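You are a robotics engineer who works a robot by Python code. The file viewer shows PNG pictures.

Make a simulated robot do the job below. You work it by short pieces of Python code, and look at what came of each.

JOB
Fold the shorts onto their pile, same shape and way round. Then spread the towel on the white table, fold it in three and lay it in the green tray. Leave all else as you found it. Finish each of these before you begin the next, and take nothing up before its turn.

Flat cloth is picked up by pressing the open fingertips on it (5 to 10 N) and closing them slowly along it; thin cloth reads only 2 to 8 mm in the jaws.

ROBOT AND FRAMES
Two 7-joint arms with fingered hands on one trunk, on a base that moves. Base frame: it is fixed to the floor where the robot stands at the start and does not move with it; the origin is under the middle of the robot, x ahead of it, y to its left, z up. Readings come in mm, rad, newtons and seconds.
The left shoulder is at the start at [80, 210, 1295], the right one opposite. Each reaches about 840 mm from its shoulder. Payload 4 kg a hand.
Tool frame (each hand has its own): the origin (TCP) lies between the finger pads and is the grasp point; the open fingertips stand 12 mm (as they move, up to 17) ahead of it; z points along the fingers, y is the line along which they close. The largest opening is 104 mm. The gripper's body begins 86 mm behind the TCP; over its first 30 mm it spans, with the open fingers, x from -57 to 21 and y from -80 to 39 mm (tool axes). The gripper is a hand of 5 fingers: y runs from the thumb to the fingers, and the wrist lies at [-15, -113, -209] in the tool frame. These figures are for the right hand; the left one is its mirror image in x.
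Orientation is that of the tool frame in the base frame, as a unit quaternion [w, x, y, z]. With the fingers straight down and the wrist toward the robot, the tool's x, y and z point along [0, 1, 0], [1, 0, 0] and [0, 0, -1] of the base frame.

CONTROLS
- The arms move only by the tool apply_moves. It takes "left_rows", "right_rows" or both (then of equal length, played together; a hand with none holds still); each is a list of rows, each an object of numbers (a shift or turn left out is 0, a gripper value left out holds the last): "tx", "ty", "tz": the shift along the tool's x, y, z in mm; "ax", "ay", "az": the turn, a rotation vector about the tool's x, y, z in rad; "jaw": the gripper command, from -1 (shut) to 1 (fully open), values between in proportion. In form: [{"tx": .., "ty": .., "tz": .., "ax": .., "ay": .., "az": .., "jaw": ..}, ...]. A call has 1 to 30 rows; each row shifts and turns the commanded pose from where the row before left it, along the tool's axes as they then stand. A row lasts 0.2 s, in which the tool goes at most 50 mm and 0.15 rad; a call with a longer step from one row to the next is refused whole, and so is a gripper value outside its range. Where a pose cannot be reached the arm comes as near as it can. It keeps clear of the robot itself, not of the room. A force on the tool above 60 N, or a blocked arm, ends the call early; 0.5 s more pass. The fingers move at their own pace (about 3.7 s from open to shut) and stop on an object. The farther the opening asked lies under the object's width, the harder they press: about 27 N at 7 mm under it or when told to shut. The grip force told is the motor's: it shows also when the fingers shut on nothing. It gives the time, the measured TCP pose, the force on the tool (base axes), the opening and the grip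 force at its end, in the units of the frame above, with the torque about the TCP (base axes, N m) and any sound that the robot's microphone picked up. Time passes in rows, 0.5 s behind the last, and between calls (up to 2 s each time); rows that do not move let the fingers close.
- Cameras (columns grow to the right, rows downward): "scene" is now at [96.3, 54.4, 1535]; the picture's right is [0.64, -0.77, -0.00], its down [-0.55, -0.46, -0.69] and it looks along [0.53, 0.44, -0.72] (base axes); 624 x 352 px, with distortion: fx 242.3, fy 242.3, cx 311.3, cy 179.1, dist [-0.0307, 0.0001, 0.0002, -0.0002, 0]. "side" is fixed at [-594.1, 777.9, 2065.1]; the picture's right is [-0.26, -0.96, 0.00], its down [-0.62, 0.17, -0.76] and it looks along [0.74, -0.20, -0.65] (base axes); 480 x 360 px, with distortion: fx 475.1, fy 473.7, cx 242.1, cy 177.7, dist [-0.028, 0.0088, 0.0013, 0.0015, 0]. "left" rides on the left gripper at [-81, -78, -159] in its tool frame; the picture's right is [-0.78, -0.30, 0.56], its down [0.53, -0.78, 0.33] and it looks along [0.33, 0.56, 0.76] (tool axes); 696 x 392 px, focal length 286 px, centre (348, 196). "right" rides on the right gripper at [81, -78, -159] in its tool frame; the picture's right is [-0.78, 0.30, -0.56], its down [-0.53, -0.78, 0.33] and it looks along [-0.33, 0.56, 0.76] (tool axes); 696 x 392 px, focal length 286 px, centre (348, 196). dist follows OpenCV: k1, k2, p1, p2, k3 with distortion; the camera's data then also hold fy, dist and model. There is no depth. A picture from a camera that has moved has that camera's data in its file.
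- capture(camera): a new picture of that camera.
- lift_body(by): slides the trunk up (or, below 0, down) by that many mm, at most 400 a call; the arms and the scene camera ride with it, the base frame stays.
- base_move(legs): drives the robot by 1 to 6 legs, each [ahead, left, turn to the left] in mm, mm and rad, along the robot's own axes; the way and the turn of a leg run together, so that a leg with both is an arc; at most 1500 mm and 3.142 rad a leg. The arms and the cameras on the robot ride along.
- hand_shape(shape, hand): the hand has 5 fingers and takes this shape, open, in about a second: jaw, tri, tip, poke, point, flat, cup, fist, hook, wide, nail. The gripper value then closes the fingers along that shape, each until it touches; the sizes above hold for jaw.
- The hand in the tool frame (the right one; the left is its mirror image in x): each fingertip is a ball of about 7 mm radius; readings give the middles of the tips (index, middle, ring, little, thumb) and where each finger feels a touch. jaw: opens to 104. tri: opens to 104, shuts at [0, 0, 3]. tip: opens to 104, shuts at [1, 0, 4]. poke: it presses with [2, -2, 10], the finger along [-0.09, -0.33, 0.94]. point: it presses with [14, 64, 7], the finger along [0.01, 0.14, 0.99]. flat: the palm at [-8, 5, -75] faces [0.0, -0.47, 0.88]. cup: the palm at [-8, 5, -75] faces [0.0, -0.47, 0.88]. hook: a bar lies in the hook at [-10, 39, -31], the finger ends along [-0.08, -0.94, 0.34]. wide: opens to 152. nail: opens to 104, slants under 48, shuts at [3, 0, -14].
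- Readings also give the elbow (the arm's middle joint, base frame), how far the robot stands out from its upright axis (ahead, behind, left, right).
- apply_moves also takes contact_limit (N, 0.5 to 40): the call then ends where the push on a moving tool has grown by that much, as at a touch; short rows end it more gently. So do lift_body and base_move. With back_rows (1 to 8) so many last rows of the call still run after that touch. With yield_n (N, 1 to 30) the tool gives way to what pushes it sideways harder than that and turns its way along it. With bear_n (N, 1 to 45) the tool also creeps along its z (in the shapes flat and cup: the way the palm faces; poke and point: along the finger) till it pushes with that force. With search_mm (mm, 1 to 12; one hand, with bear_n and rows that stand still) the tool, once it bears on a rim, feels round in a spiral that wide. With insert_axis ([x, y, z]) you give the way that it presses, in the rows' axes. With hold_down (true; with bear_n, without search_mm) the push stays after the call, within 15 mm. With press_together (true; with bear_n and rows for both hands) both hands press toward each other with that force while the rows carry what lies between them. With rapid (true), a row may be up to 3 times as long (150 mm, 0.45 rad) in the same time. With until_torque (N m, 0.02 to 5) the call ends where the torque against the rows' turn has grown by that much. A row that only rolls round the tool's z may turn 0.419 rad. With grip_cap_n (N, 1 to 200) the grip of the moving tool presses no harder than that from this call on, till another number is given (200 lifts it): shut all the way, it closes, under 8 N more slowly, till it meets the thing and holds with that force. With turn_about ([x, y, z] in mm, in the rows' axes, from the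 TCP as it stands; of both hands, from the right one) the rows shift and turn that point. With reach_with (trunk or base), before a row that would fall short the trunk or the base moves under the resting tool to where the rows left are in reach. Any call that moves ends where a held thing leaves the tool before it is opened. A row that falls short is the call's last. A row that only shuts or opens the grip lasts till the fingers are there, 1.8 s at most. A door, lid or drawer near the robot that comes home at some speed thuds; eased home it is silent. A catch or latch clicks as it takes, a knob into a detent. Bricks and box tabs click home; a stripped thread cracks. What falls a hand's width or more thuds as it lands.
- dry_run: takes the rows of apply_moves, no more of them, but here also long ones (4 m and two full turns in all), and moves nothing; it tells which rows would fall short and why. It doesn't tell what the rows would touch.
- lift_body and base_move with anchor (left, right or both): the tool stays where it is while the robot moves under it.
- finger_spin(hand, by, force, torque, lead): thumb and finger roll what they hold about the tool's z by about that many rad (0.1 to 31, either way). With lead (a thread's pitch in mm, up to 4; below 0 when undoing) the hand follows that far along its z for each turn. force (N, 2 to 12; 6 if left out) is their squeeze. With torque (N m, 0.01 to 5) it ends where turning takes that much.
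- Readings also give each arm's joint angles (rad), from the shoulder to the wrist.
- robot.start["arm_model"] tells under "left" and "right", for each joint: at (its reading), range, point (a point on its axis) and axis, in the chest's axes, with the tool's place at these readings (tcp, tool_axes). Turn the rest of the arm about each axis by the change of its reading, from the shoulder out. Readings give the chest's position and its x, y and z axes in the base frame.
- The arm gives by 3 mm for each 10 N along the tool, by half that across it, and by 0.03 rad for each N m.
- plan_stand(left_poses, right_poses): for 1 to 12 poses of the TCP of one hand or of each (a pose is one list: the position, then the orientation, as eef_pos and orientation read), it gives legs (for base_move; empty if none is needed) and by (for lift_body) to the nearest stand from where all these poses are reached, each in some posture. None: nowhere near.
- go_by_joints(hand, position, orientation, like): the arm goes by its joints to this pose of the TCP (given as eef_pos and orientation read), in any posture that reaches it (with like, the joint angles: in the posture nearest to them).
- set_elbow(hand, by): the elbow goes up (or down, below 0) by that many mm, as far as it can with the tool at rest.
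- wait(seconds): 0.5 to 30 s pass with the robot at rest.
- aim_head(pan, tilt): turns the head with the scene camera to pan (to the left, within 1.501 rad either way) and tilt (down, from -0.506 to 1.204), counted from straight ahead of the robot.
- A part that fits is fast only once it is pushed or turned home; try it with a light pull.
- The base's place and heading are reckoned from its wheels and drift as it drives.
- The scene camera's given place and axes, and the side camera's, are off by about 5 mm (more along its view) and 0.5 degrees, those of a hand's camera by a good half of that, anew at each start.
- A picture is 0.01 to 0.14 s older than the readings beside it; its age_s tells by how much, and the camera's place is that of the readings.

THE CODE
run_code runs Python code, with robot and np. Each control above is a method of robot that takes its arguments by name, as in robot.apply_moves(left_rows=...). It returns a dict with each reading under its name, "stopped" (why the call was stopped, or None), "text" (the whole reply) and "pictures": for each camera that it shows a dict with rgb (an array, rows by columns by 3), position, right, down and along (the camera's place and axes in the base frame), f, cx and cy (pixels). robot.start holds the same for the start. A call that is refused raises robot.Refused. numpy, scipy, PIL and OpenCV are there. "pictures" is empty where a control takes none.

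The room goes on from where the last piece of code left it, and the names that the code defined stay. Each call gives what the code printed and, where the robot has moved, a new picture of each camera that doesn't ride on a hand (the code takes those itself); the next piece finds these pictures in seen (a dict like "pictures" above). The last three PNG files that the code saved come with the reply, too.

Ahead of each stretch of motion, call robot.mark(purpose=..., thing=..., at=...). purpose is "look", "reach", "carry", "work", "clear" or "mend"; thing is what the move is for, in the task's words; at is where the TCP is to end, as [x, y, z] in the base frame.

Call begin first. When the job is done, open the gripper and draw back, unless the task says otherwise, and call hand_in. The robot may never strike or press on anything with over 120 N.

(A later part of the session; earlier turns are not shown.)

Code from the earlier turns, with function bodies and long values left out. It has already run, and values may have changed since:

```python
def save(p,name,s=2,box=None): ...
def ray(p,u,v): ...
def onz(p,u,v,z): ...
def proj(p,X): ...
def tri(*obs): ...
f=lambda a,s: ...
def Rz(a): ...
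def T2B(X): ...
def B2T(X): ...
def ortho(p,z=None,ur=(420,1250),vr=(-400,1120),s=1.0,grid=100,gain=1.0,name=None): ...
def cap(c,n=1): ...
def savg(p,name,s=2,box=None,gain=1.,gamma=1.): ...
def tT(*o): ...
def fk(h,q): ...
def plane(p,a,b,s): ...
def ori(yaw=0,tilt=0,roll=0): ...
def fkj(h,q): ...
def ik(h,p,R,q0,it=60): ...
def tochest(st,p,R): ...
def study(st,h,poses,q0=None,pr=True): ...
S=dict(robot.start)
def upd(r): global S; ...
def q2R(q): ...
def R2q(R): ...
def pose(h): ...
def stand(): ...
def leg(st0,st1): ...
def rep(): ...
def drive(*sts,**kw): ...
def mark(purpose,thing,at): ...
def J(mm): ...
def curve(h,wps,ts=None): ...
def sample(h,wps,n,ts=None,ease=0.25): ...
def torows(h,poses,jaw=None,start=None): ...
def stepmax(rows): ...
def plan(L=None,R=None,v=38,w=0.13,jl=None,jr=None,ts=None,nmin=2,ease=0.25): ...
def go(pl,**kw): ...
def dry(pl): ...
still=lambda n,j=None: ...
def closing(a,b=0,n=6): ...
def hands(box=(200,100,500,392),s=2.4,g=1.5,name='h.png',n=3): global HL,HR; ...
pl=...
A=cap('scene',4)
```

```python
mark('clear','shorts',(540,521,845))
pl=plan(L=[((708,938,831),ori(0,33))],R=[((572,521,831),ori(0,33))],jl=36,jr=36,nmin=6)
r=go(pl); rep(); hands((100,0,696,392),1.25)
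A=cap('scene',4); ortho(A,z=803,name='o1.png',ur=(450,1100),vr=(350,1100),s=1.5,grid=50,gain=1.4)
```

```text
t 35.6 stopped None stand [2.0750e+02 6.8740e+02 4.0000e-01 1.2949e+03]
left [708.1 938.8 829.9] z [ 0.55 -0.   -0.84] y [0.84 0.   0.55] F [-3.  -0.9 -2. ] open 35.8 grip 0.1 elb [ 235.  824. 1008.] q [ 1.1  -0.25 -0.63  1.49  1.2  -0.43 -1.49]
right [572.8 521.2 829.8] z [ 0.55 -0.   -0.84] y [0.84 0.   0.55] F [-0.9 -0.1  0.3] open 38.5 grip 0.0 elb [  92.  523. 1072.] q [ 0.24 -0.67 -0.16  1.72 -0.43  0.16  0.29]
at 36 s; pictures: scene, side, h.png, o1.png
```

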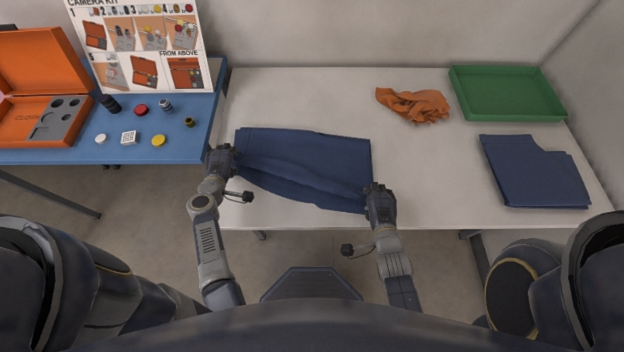

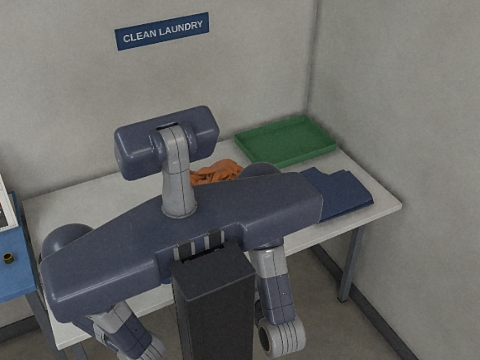

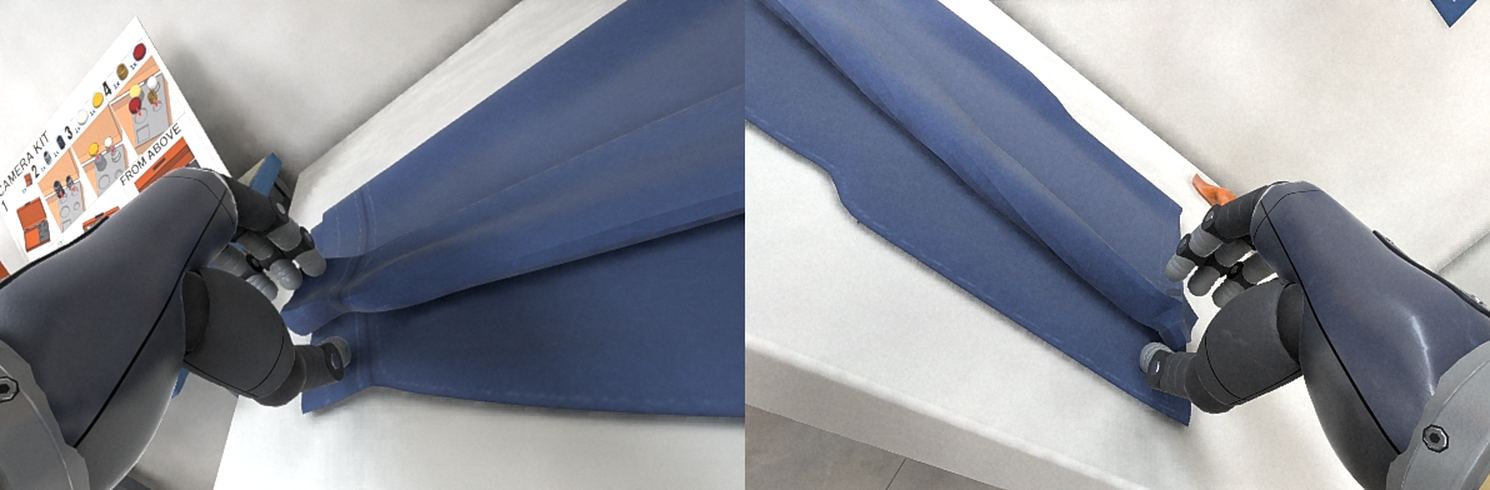

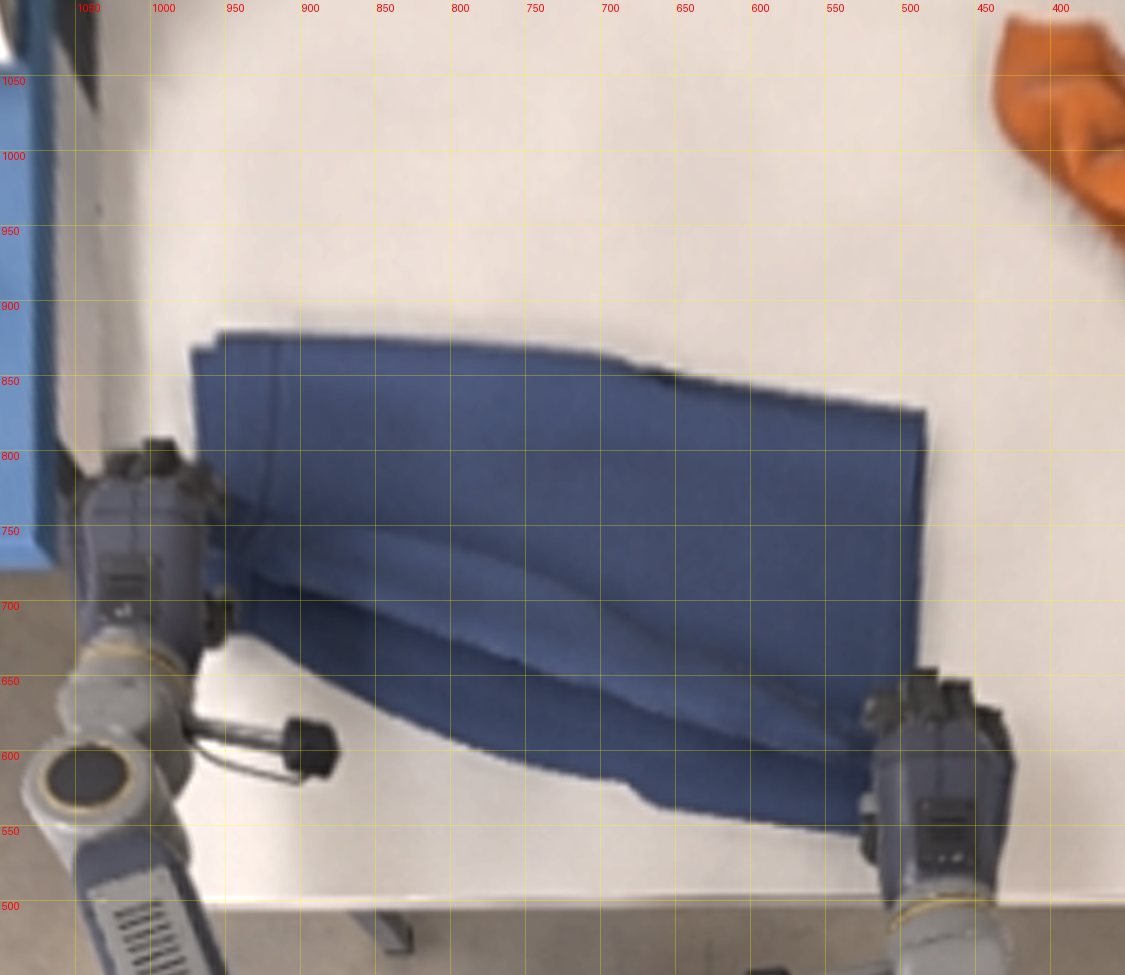

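```python
HL=cap('left',12);HR=cap('right',12);A=cap('scene',12)
savg(HL,'l.png',3.3,(260,40,696,392),2.3);savg(HR,'r.png',3.3,(0,0,436,352),2.3);savg(A,'c.png',8,(210,115,400,225),2.3)
```

```text
at 36 s; pictures: l.png, r.png, c.png
```

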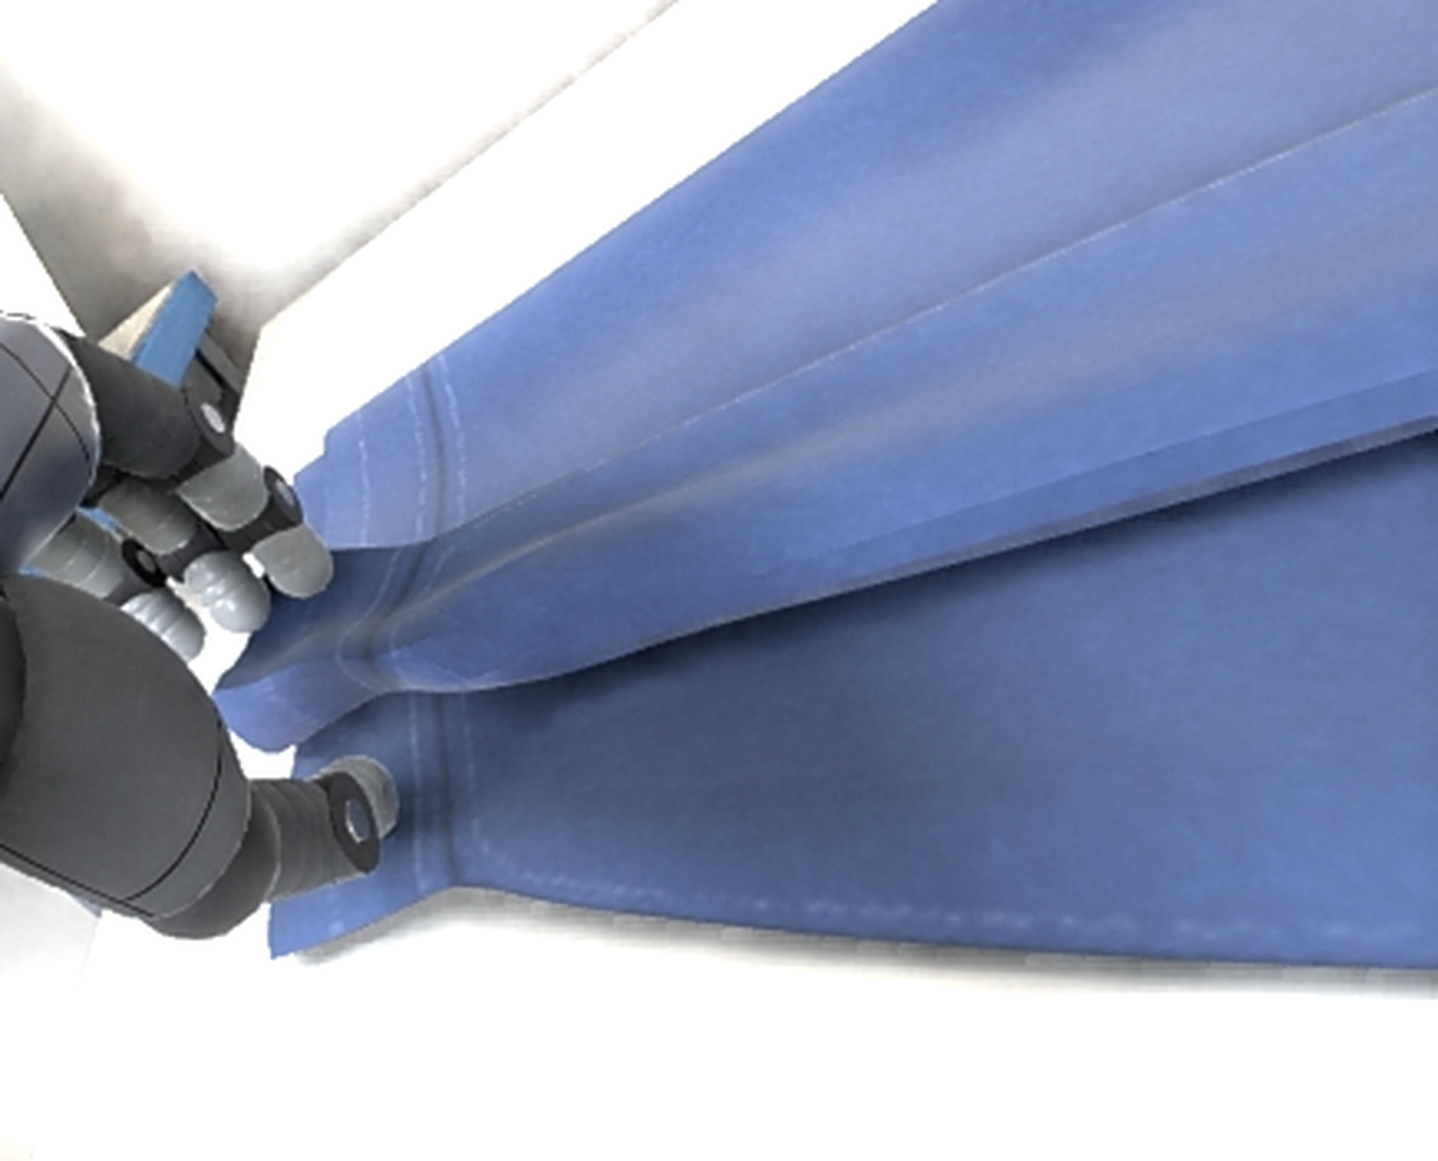

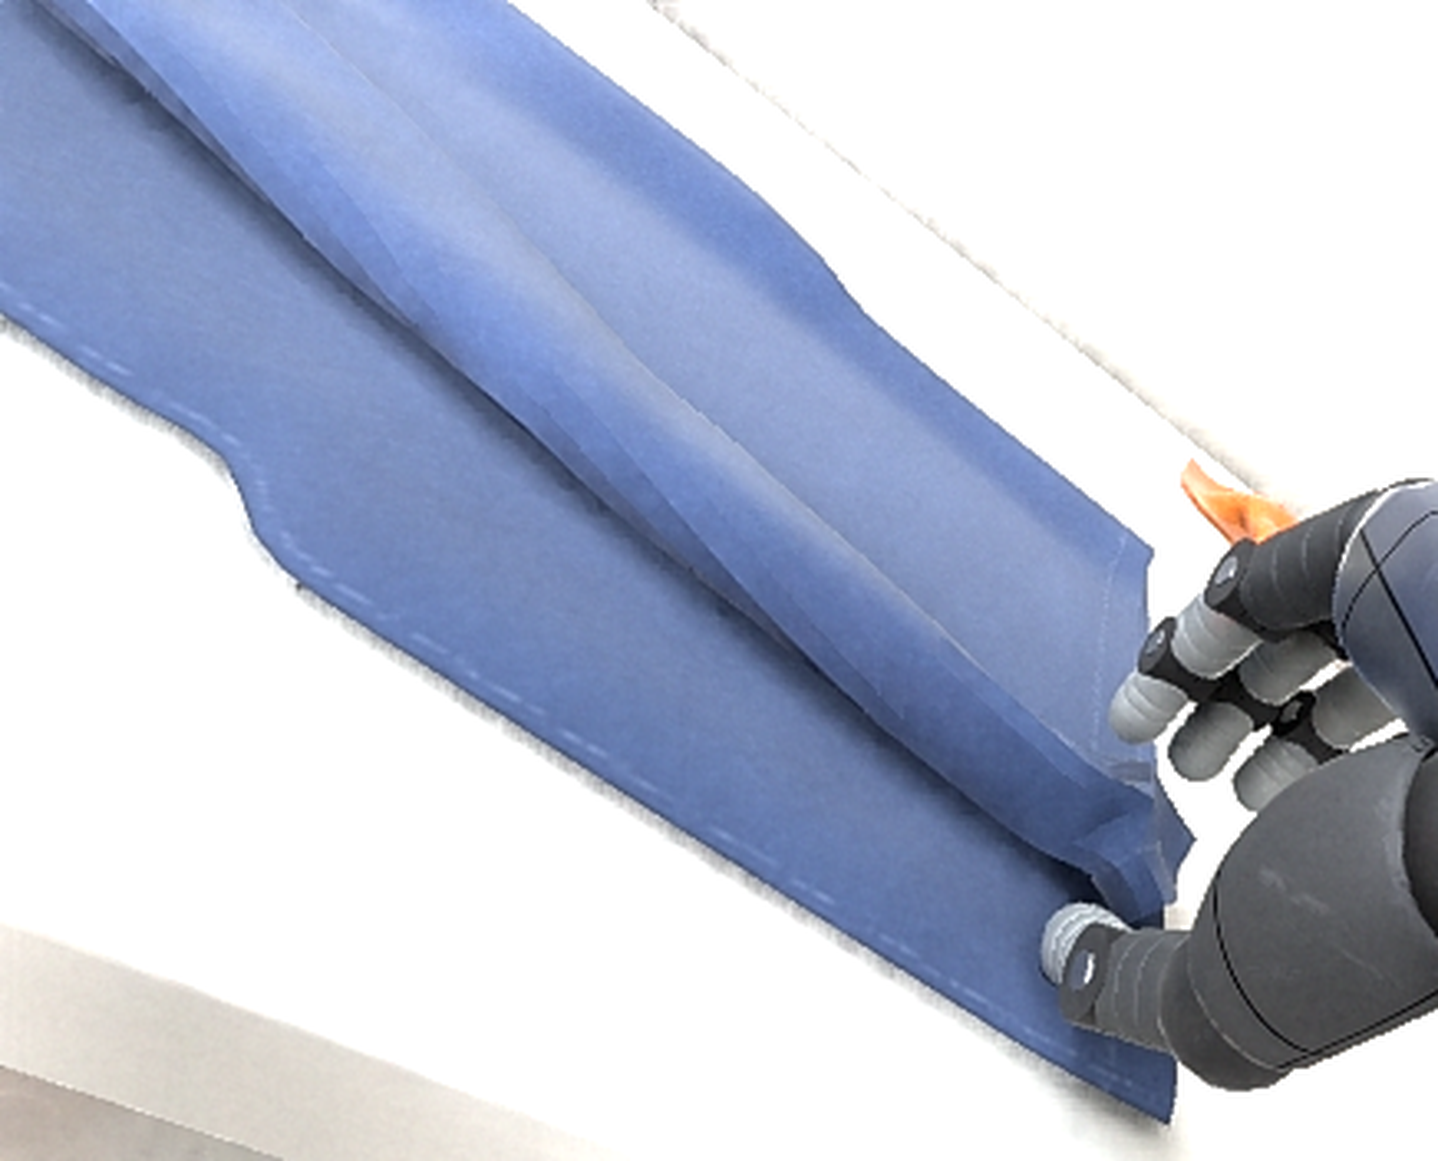

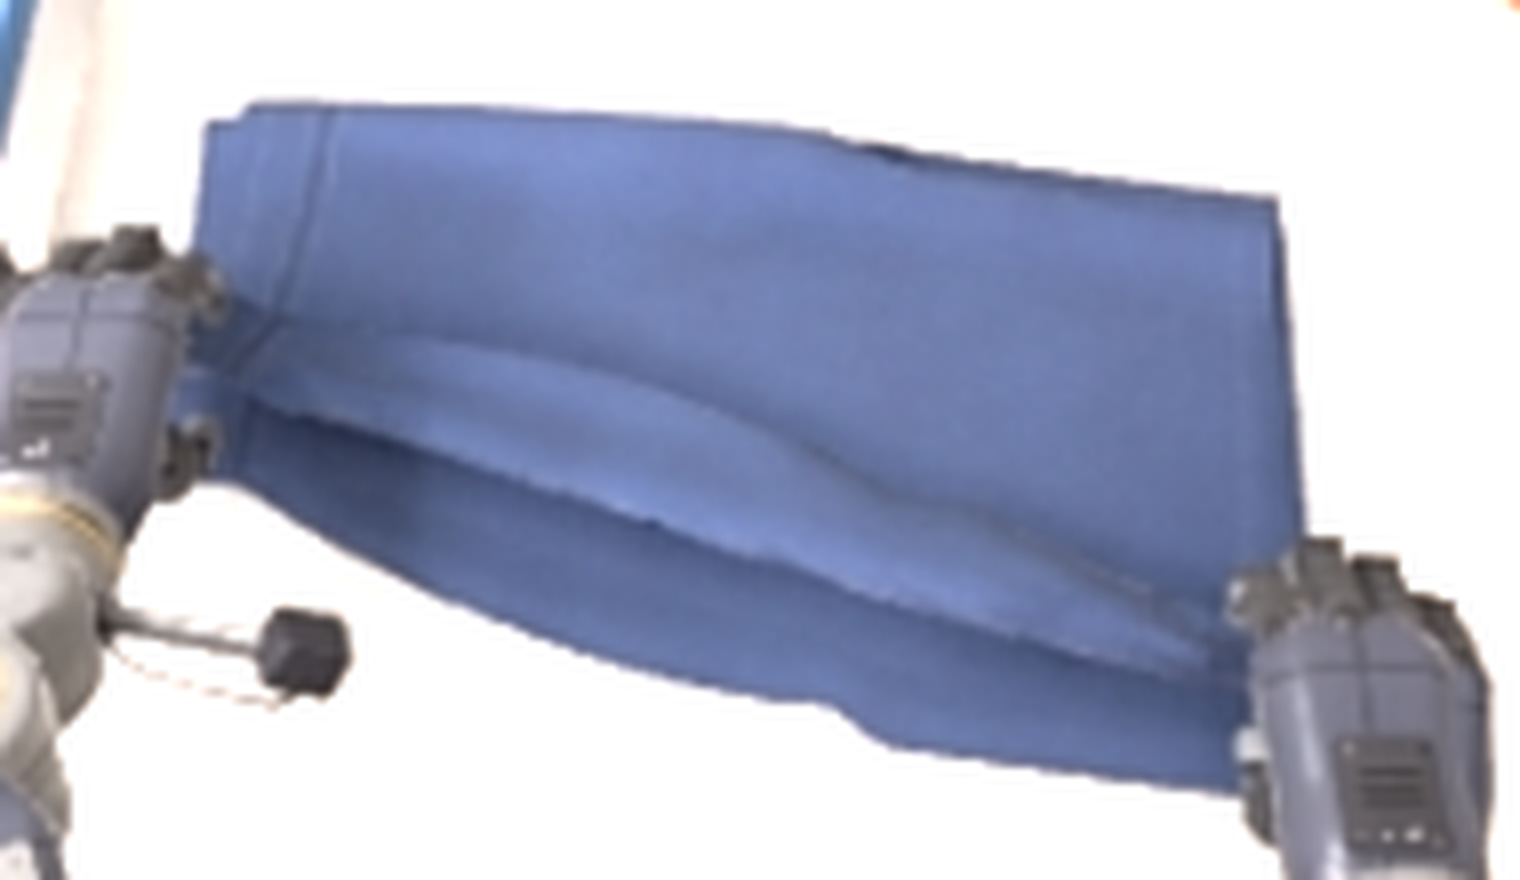

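```python
mark('mend','shorts',(525,640,822))
pl=plan(L=[((700,932,862),ori(0,28)),((770,840,868),ori(-5,15)),((778,818,824),ori(-8,12))],R=[((566,526,862),ori(0,28)),((675,585,868),ori(0,15)),((695,592,824),ori(0,12))],ts=[.2,.75,1],v=26,jl=lambda n:[None]*4+[4]*(n-4),jr=lambda n:[None]*4+[4]*(n-4),nmin=6)
dry(pl)
r=go(pl); rep(); hands((100,0,696,392),1.25)
A=cap('scene',4); ortho(A,z=803,name='o1.png',ur=(450,1100),vr=(350,1100),s=1.5,grid=50,gain=1.4)
```

```text
14 rows every row is in reach
left fingertips at the last pose, as now bent (base frame): [[612.0, 961.0, 826.0], [611.0, 978.0, 826.0], [608.0, 994.0, 830.0], [606.0, 1010.0, 843.0], [561.0, 963.0, 816.0]]
right fingertips at the last pose, as now bent (base frame): [[576.0, 738.0, 827.0], [580.0, 721.0, 827.0], [583.0, 704.0, 830.0], [586.0, 690.0, 842.0], [528.0, 722.0, 816.0]]
t 39.4 stopped None stand [2.0750e+02 6.8740e+02 4.0000e-01 1.2953e+03]
left [778.3 818.6 824.3] z [ 0.21 -0.03 -0.98] y [ 0.97 -0.13  0.21] F [-1.7  0.2  0.3] open 4.8 grip 0.0 elb [ 347.  966. 1009.] q [ 0.64  0.33 -1.06  1.33  0.01 -0.68  0.37]
right [695.  592.8 824.5] z [ 0.21  0.   -0.98] y [0.98 0.   0.21] F [1.3 0.3 0.7] open 6.0 grip 7.6 elb [255. 476. 997.] q [ 0.25 -0.05 -0.59  1.57 -0.42 -0.74  0.52]
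at 39 s; pictures: scene, side, h.png, o1.png
```

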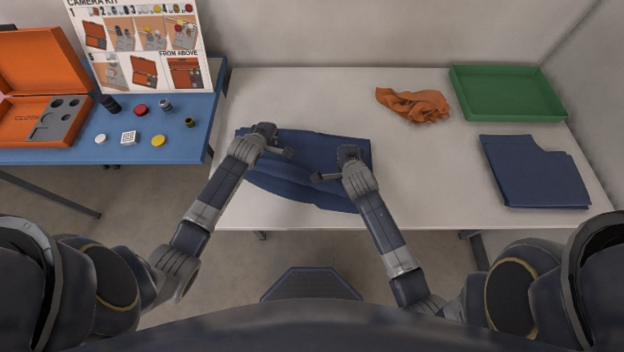

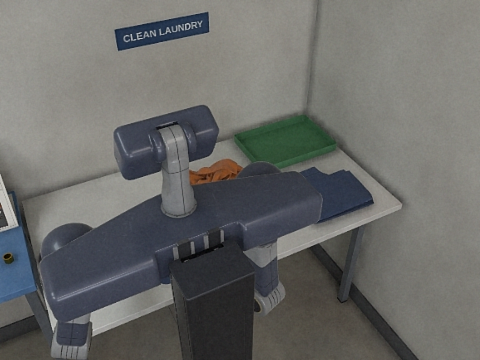

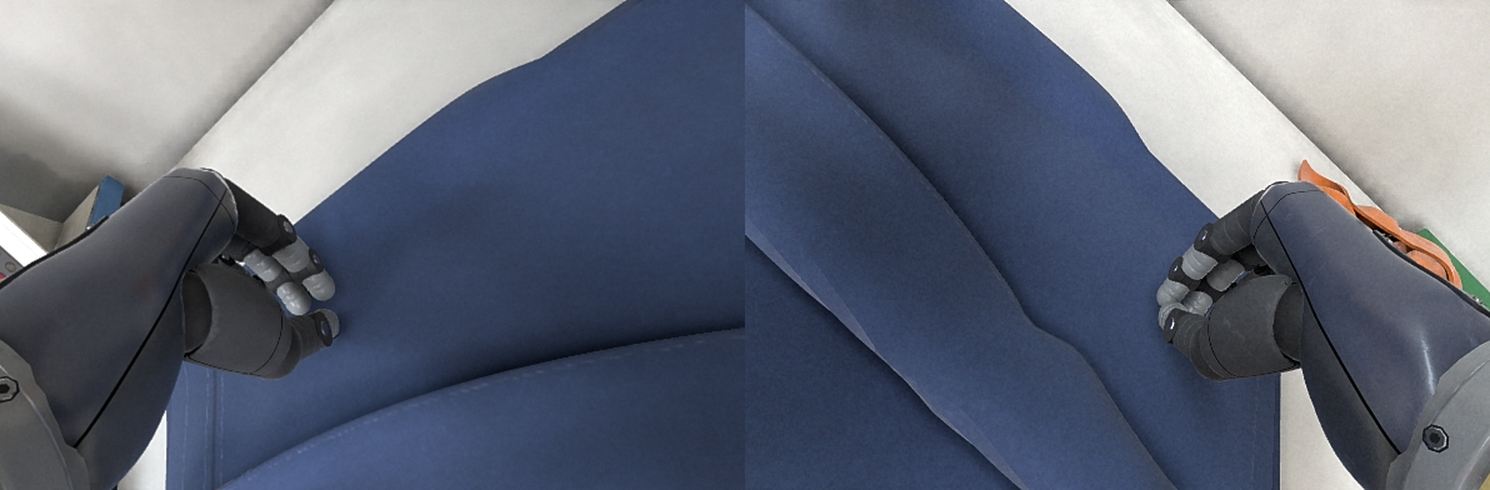

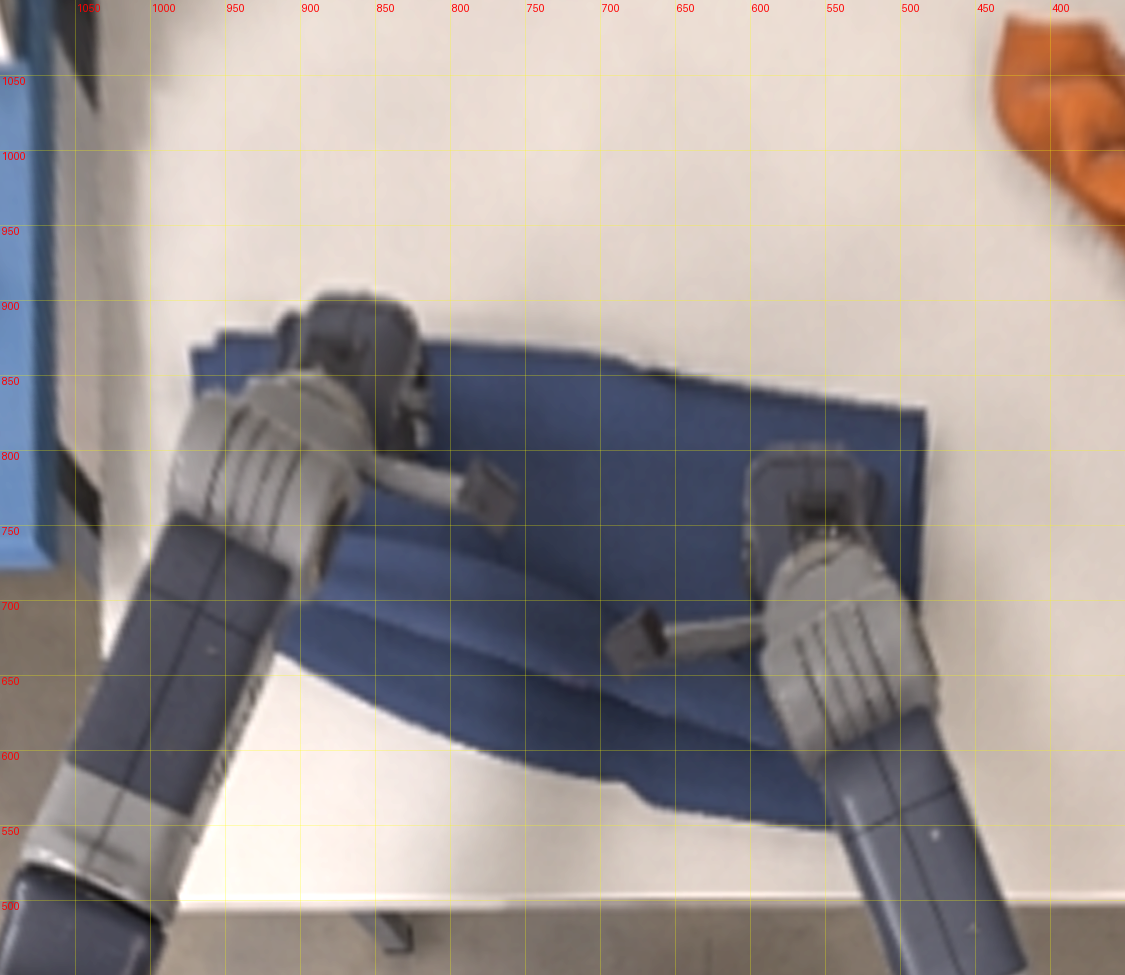

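```python
pl=plan(L=[((735,826,821),ori(-8,12)),((665,842,824),ori(-8,12))],R=[((655,600,821),ori(0,12)),((590,616,824),ori(0,12))],ts=[.4,1],v=14)
r=go(pl); rep(); hands((100,0,696,392),1.25)
A=cap('scene',4); ortho(A,z=803,name='o1.png',ur=(450,1100),vr=(350,1100),s=1.5,grid=50,gain=1.4)
```

```text
t 42.1 stopped None stand [2.0750e+02 6.8740e+02 4.0000e-01 1.2953e+03]
left [664.8 841.7 824.3] z [ 0.21 -0.03 -0.98] y [ 0.97 -0.14  0.21] F [-1.7 -0.6 -1.3] open 4.8 grip 0.0 elb [ 216.  830. 1011.] q [ 0.92 -0.28 -0.78  1.69  0.15 -0.68 -0.47]
right [590.3 615.5 824.4] z [ 0.21 -0.   -0.98] y [0.98 0.   0.21] F [ 0.8  0.4 -0.7] open 4.2 grip 0.1 elb [ 153.  498. 1028.] q [ 0.22 -0.42 -0.59  1.78 -0.69 -0.66  0.62]
at 43 s; pictures: scene, side, h.png, o1.png
```

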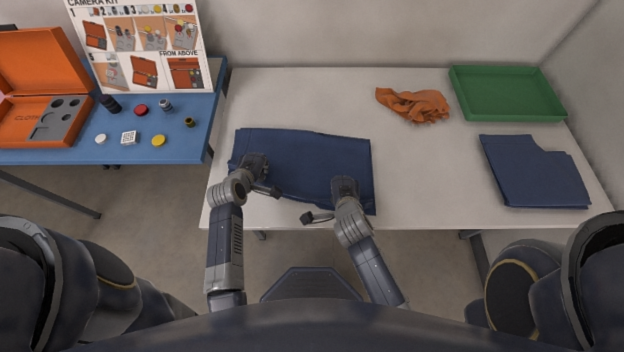

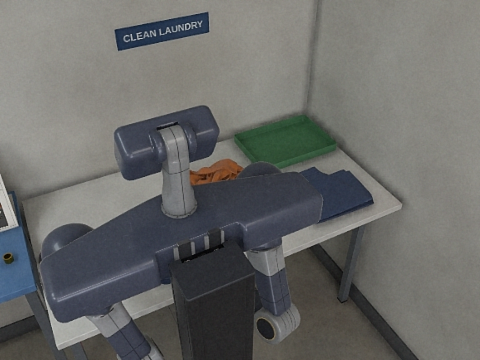

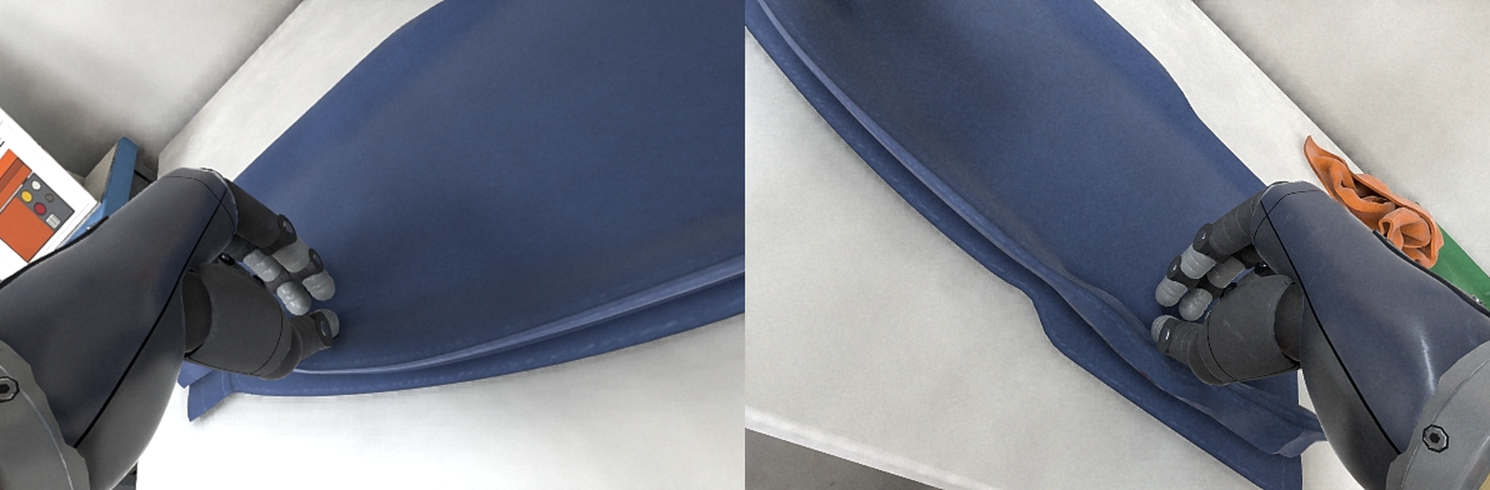

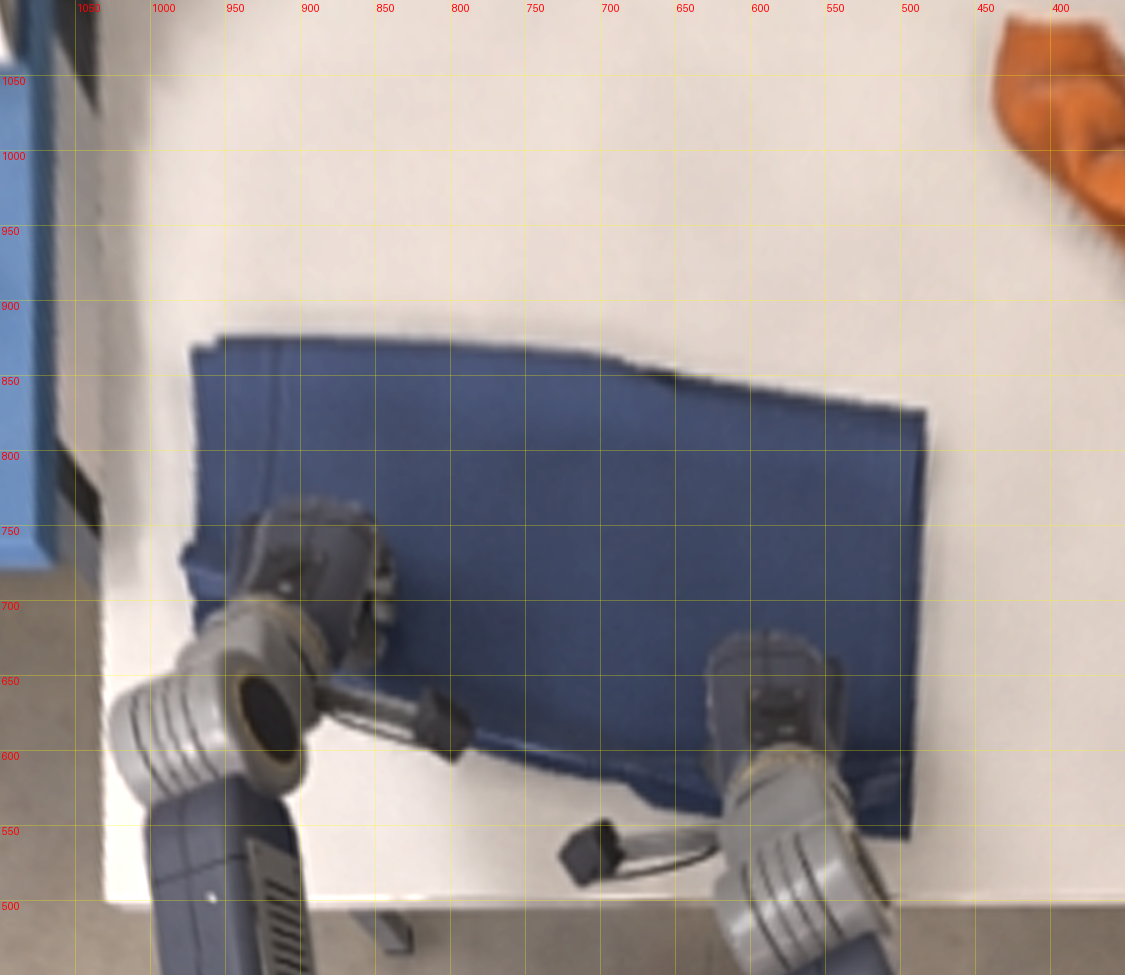

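```python
pl=plan(L=[((645,862,821),ori(-8,12)),((662,905,820),ori(-8,12)),((668,935,820),ori(-8,12)),((640,945,822),ori(-8,12)),((620,945,880),ori(-8,12))],
        R=[((560,602,821),ori(0,12)),((552,555,820),ori(0,12)),((546,520,820),ori(0,12)),((518,510,822),ori(0,12)),((510,505,880),ori(0,12))],ts=[.18,.42,.6,.76,1],v=16)
r=go(pl); rep(); hands((100,0,696,392),1.25)
A=cap('scene',4); ortho(A,z=803,name='o1.png',ur=(450,1100),vr=(350,1100),s=1.5,grid=50,gain=1.7)
```

```text
t 47.0 stopped None stand [2.0750e+02 6.8740e+02 4.0000e-01 1.2951e+03]
left [620.2 945.6 879.5] z [ 0.21 -0.03 -0.98] y [ 0.97 -0.14  0.21] F [-2.  -0.4 -0.5] open 4.8 grip 0.1 elb [ 221.  820. 1013.] q [ 0.96 -0.29 -0.42  1.93  0.5  -1.04 -0.85]
right [509.3 504.5 879.3] z [ 0.2   0.   -0.98] y [ 0.98 -0.01  0.2 ] F [-0.1  0.5  0.1] open 5.2 grip 0.1 elb [  61.  443. 1102.] q [-0.15 -0.81 -0.    2.17 -0.24 -0.53  0.32]
at 47 s; pictures: scene, side, h.png, o1.png
```

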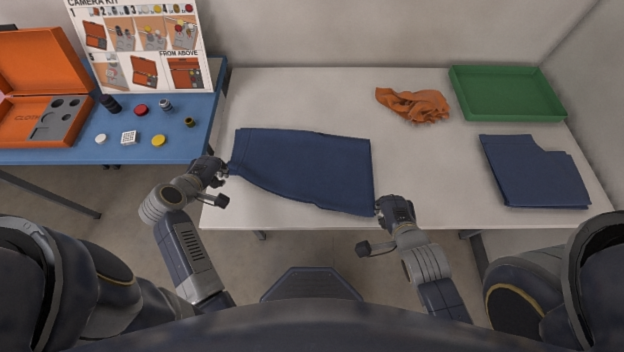

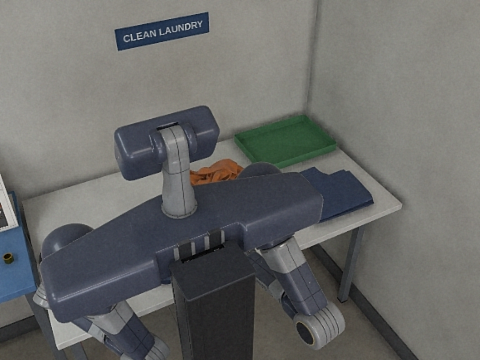

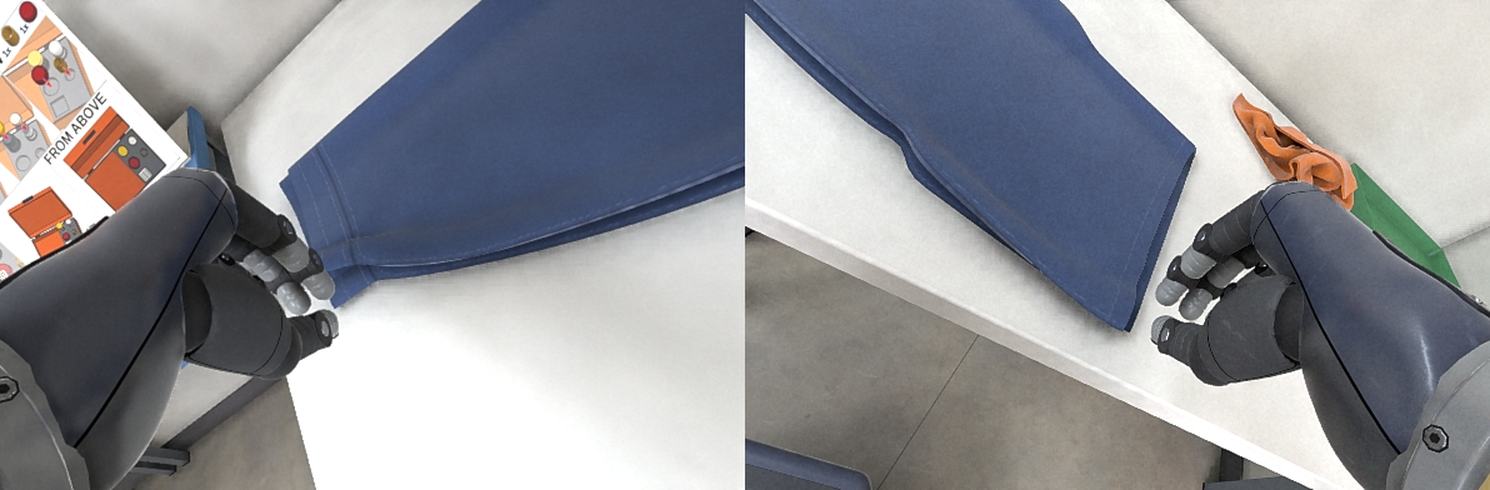

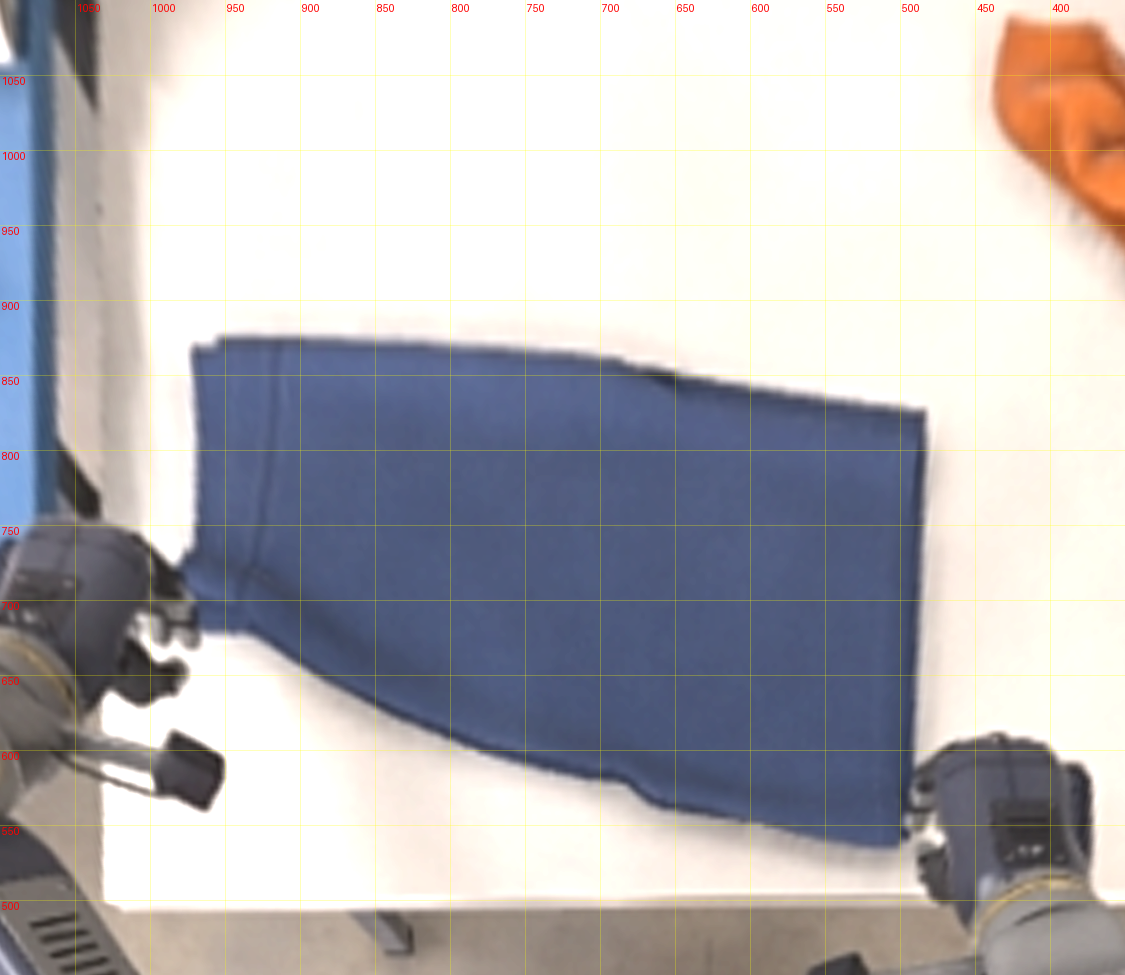

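```python
HL=cap('left',12);HR=cap('right',12);A=cap('scene',12)
savg(HL,'l.png',6,(290,90,490,270),2.0);savg(A,'c.png',12,(210,115,310,205),2.0)
print({k:v for k,v in A.items() if k!='rgb'})
```

```text
{'position': array([ 148.8,  737.5, 1512.9]), 'right': array([ 2.177e-01, -9.760e-01, -1.000e-04]), 'down': array([-0.8704, -0.1942, -0.4524]), 'along': array([ 0.4415,  0.0985, -0.8918]), 'f': 242.3, 'cx': 311.3, 'cy': 179.1, 'fy': 242.3, 'dist': array([-0.0307,  0.0001,  0.0002, -0.0002,  0.    ]), 'model': 'radial', 'age_s': 0.035}
at 47 s; pictures: l.png, c.png
```

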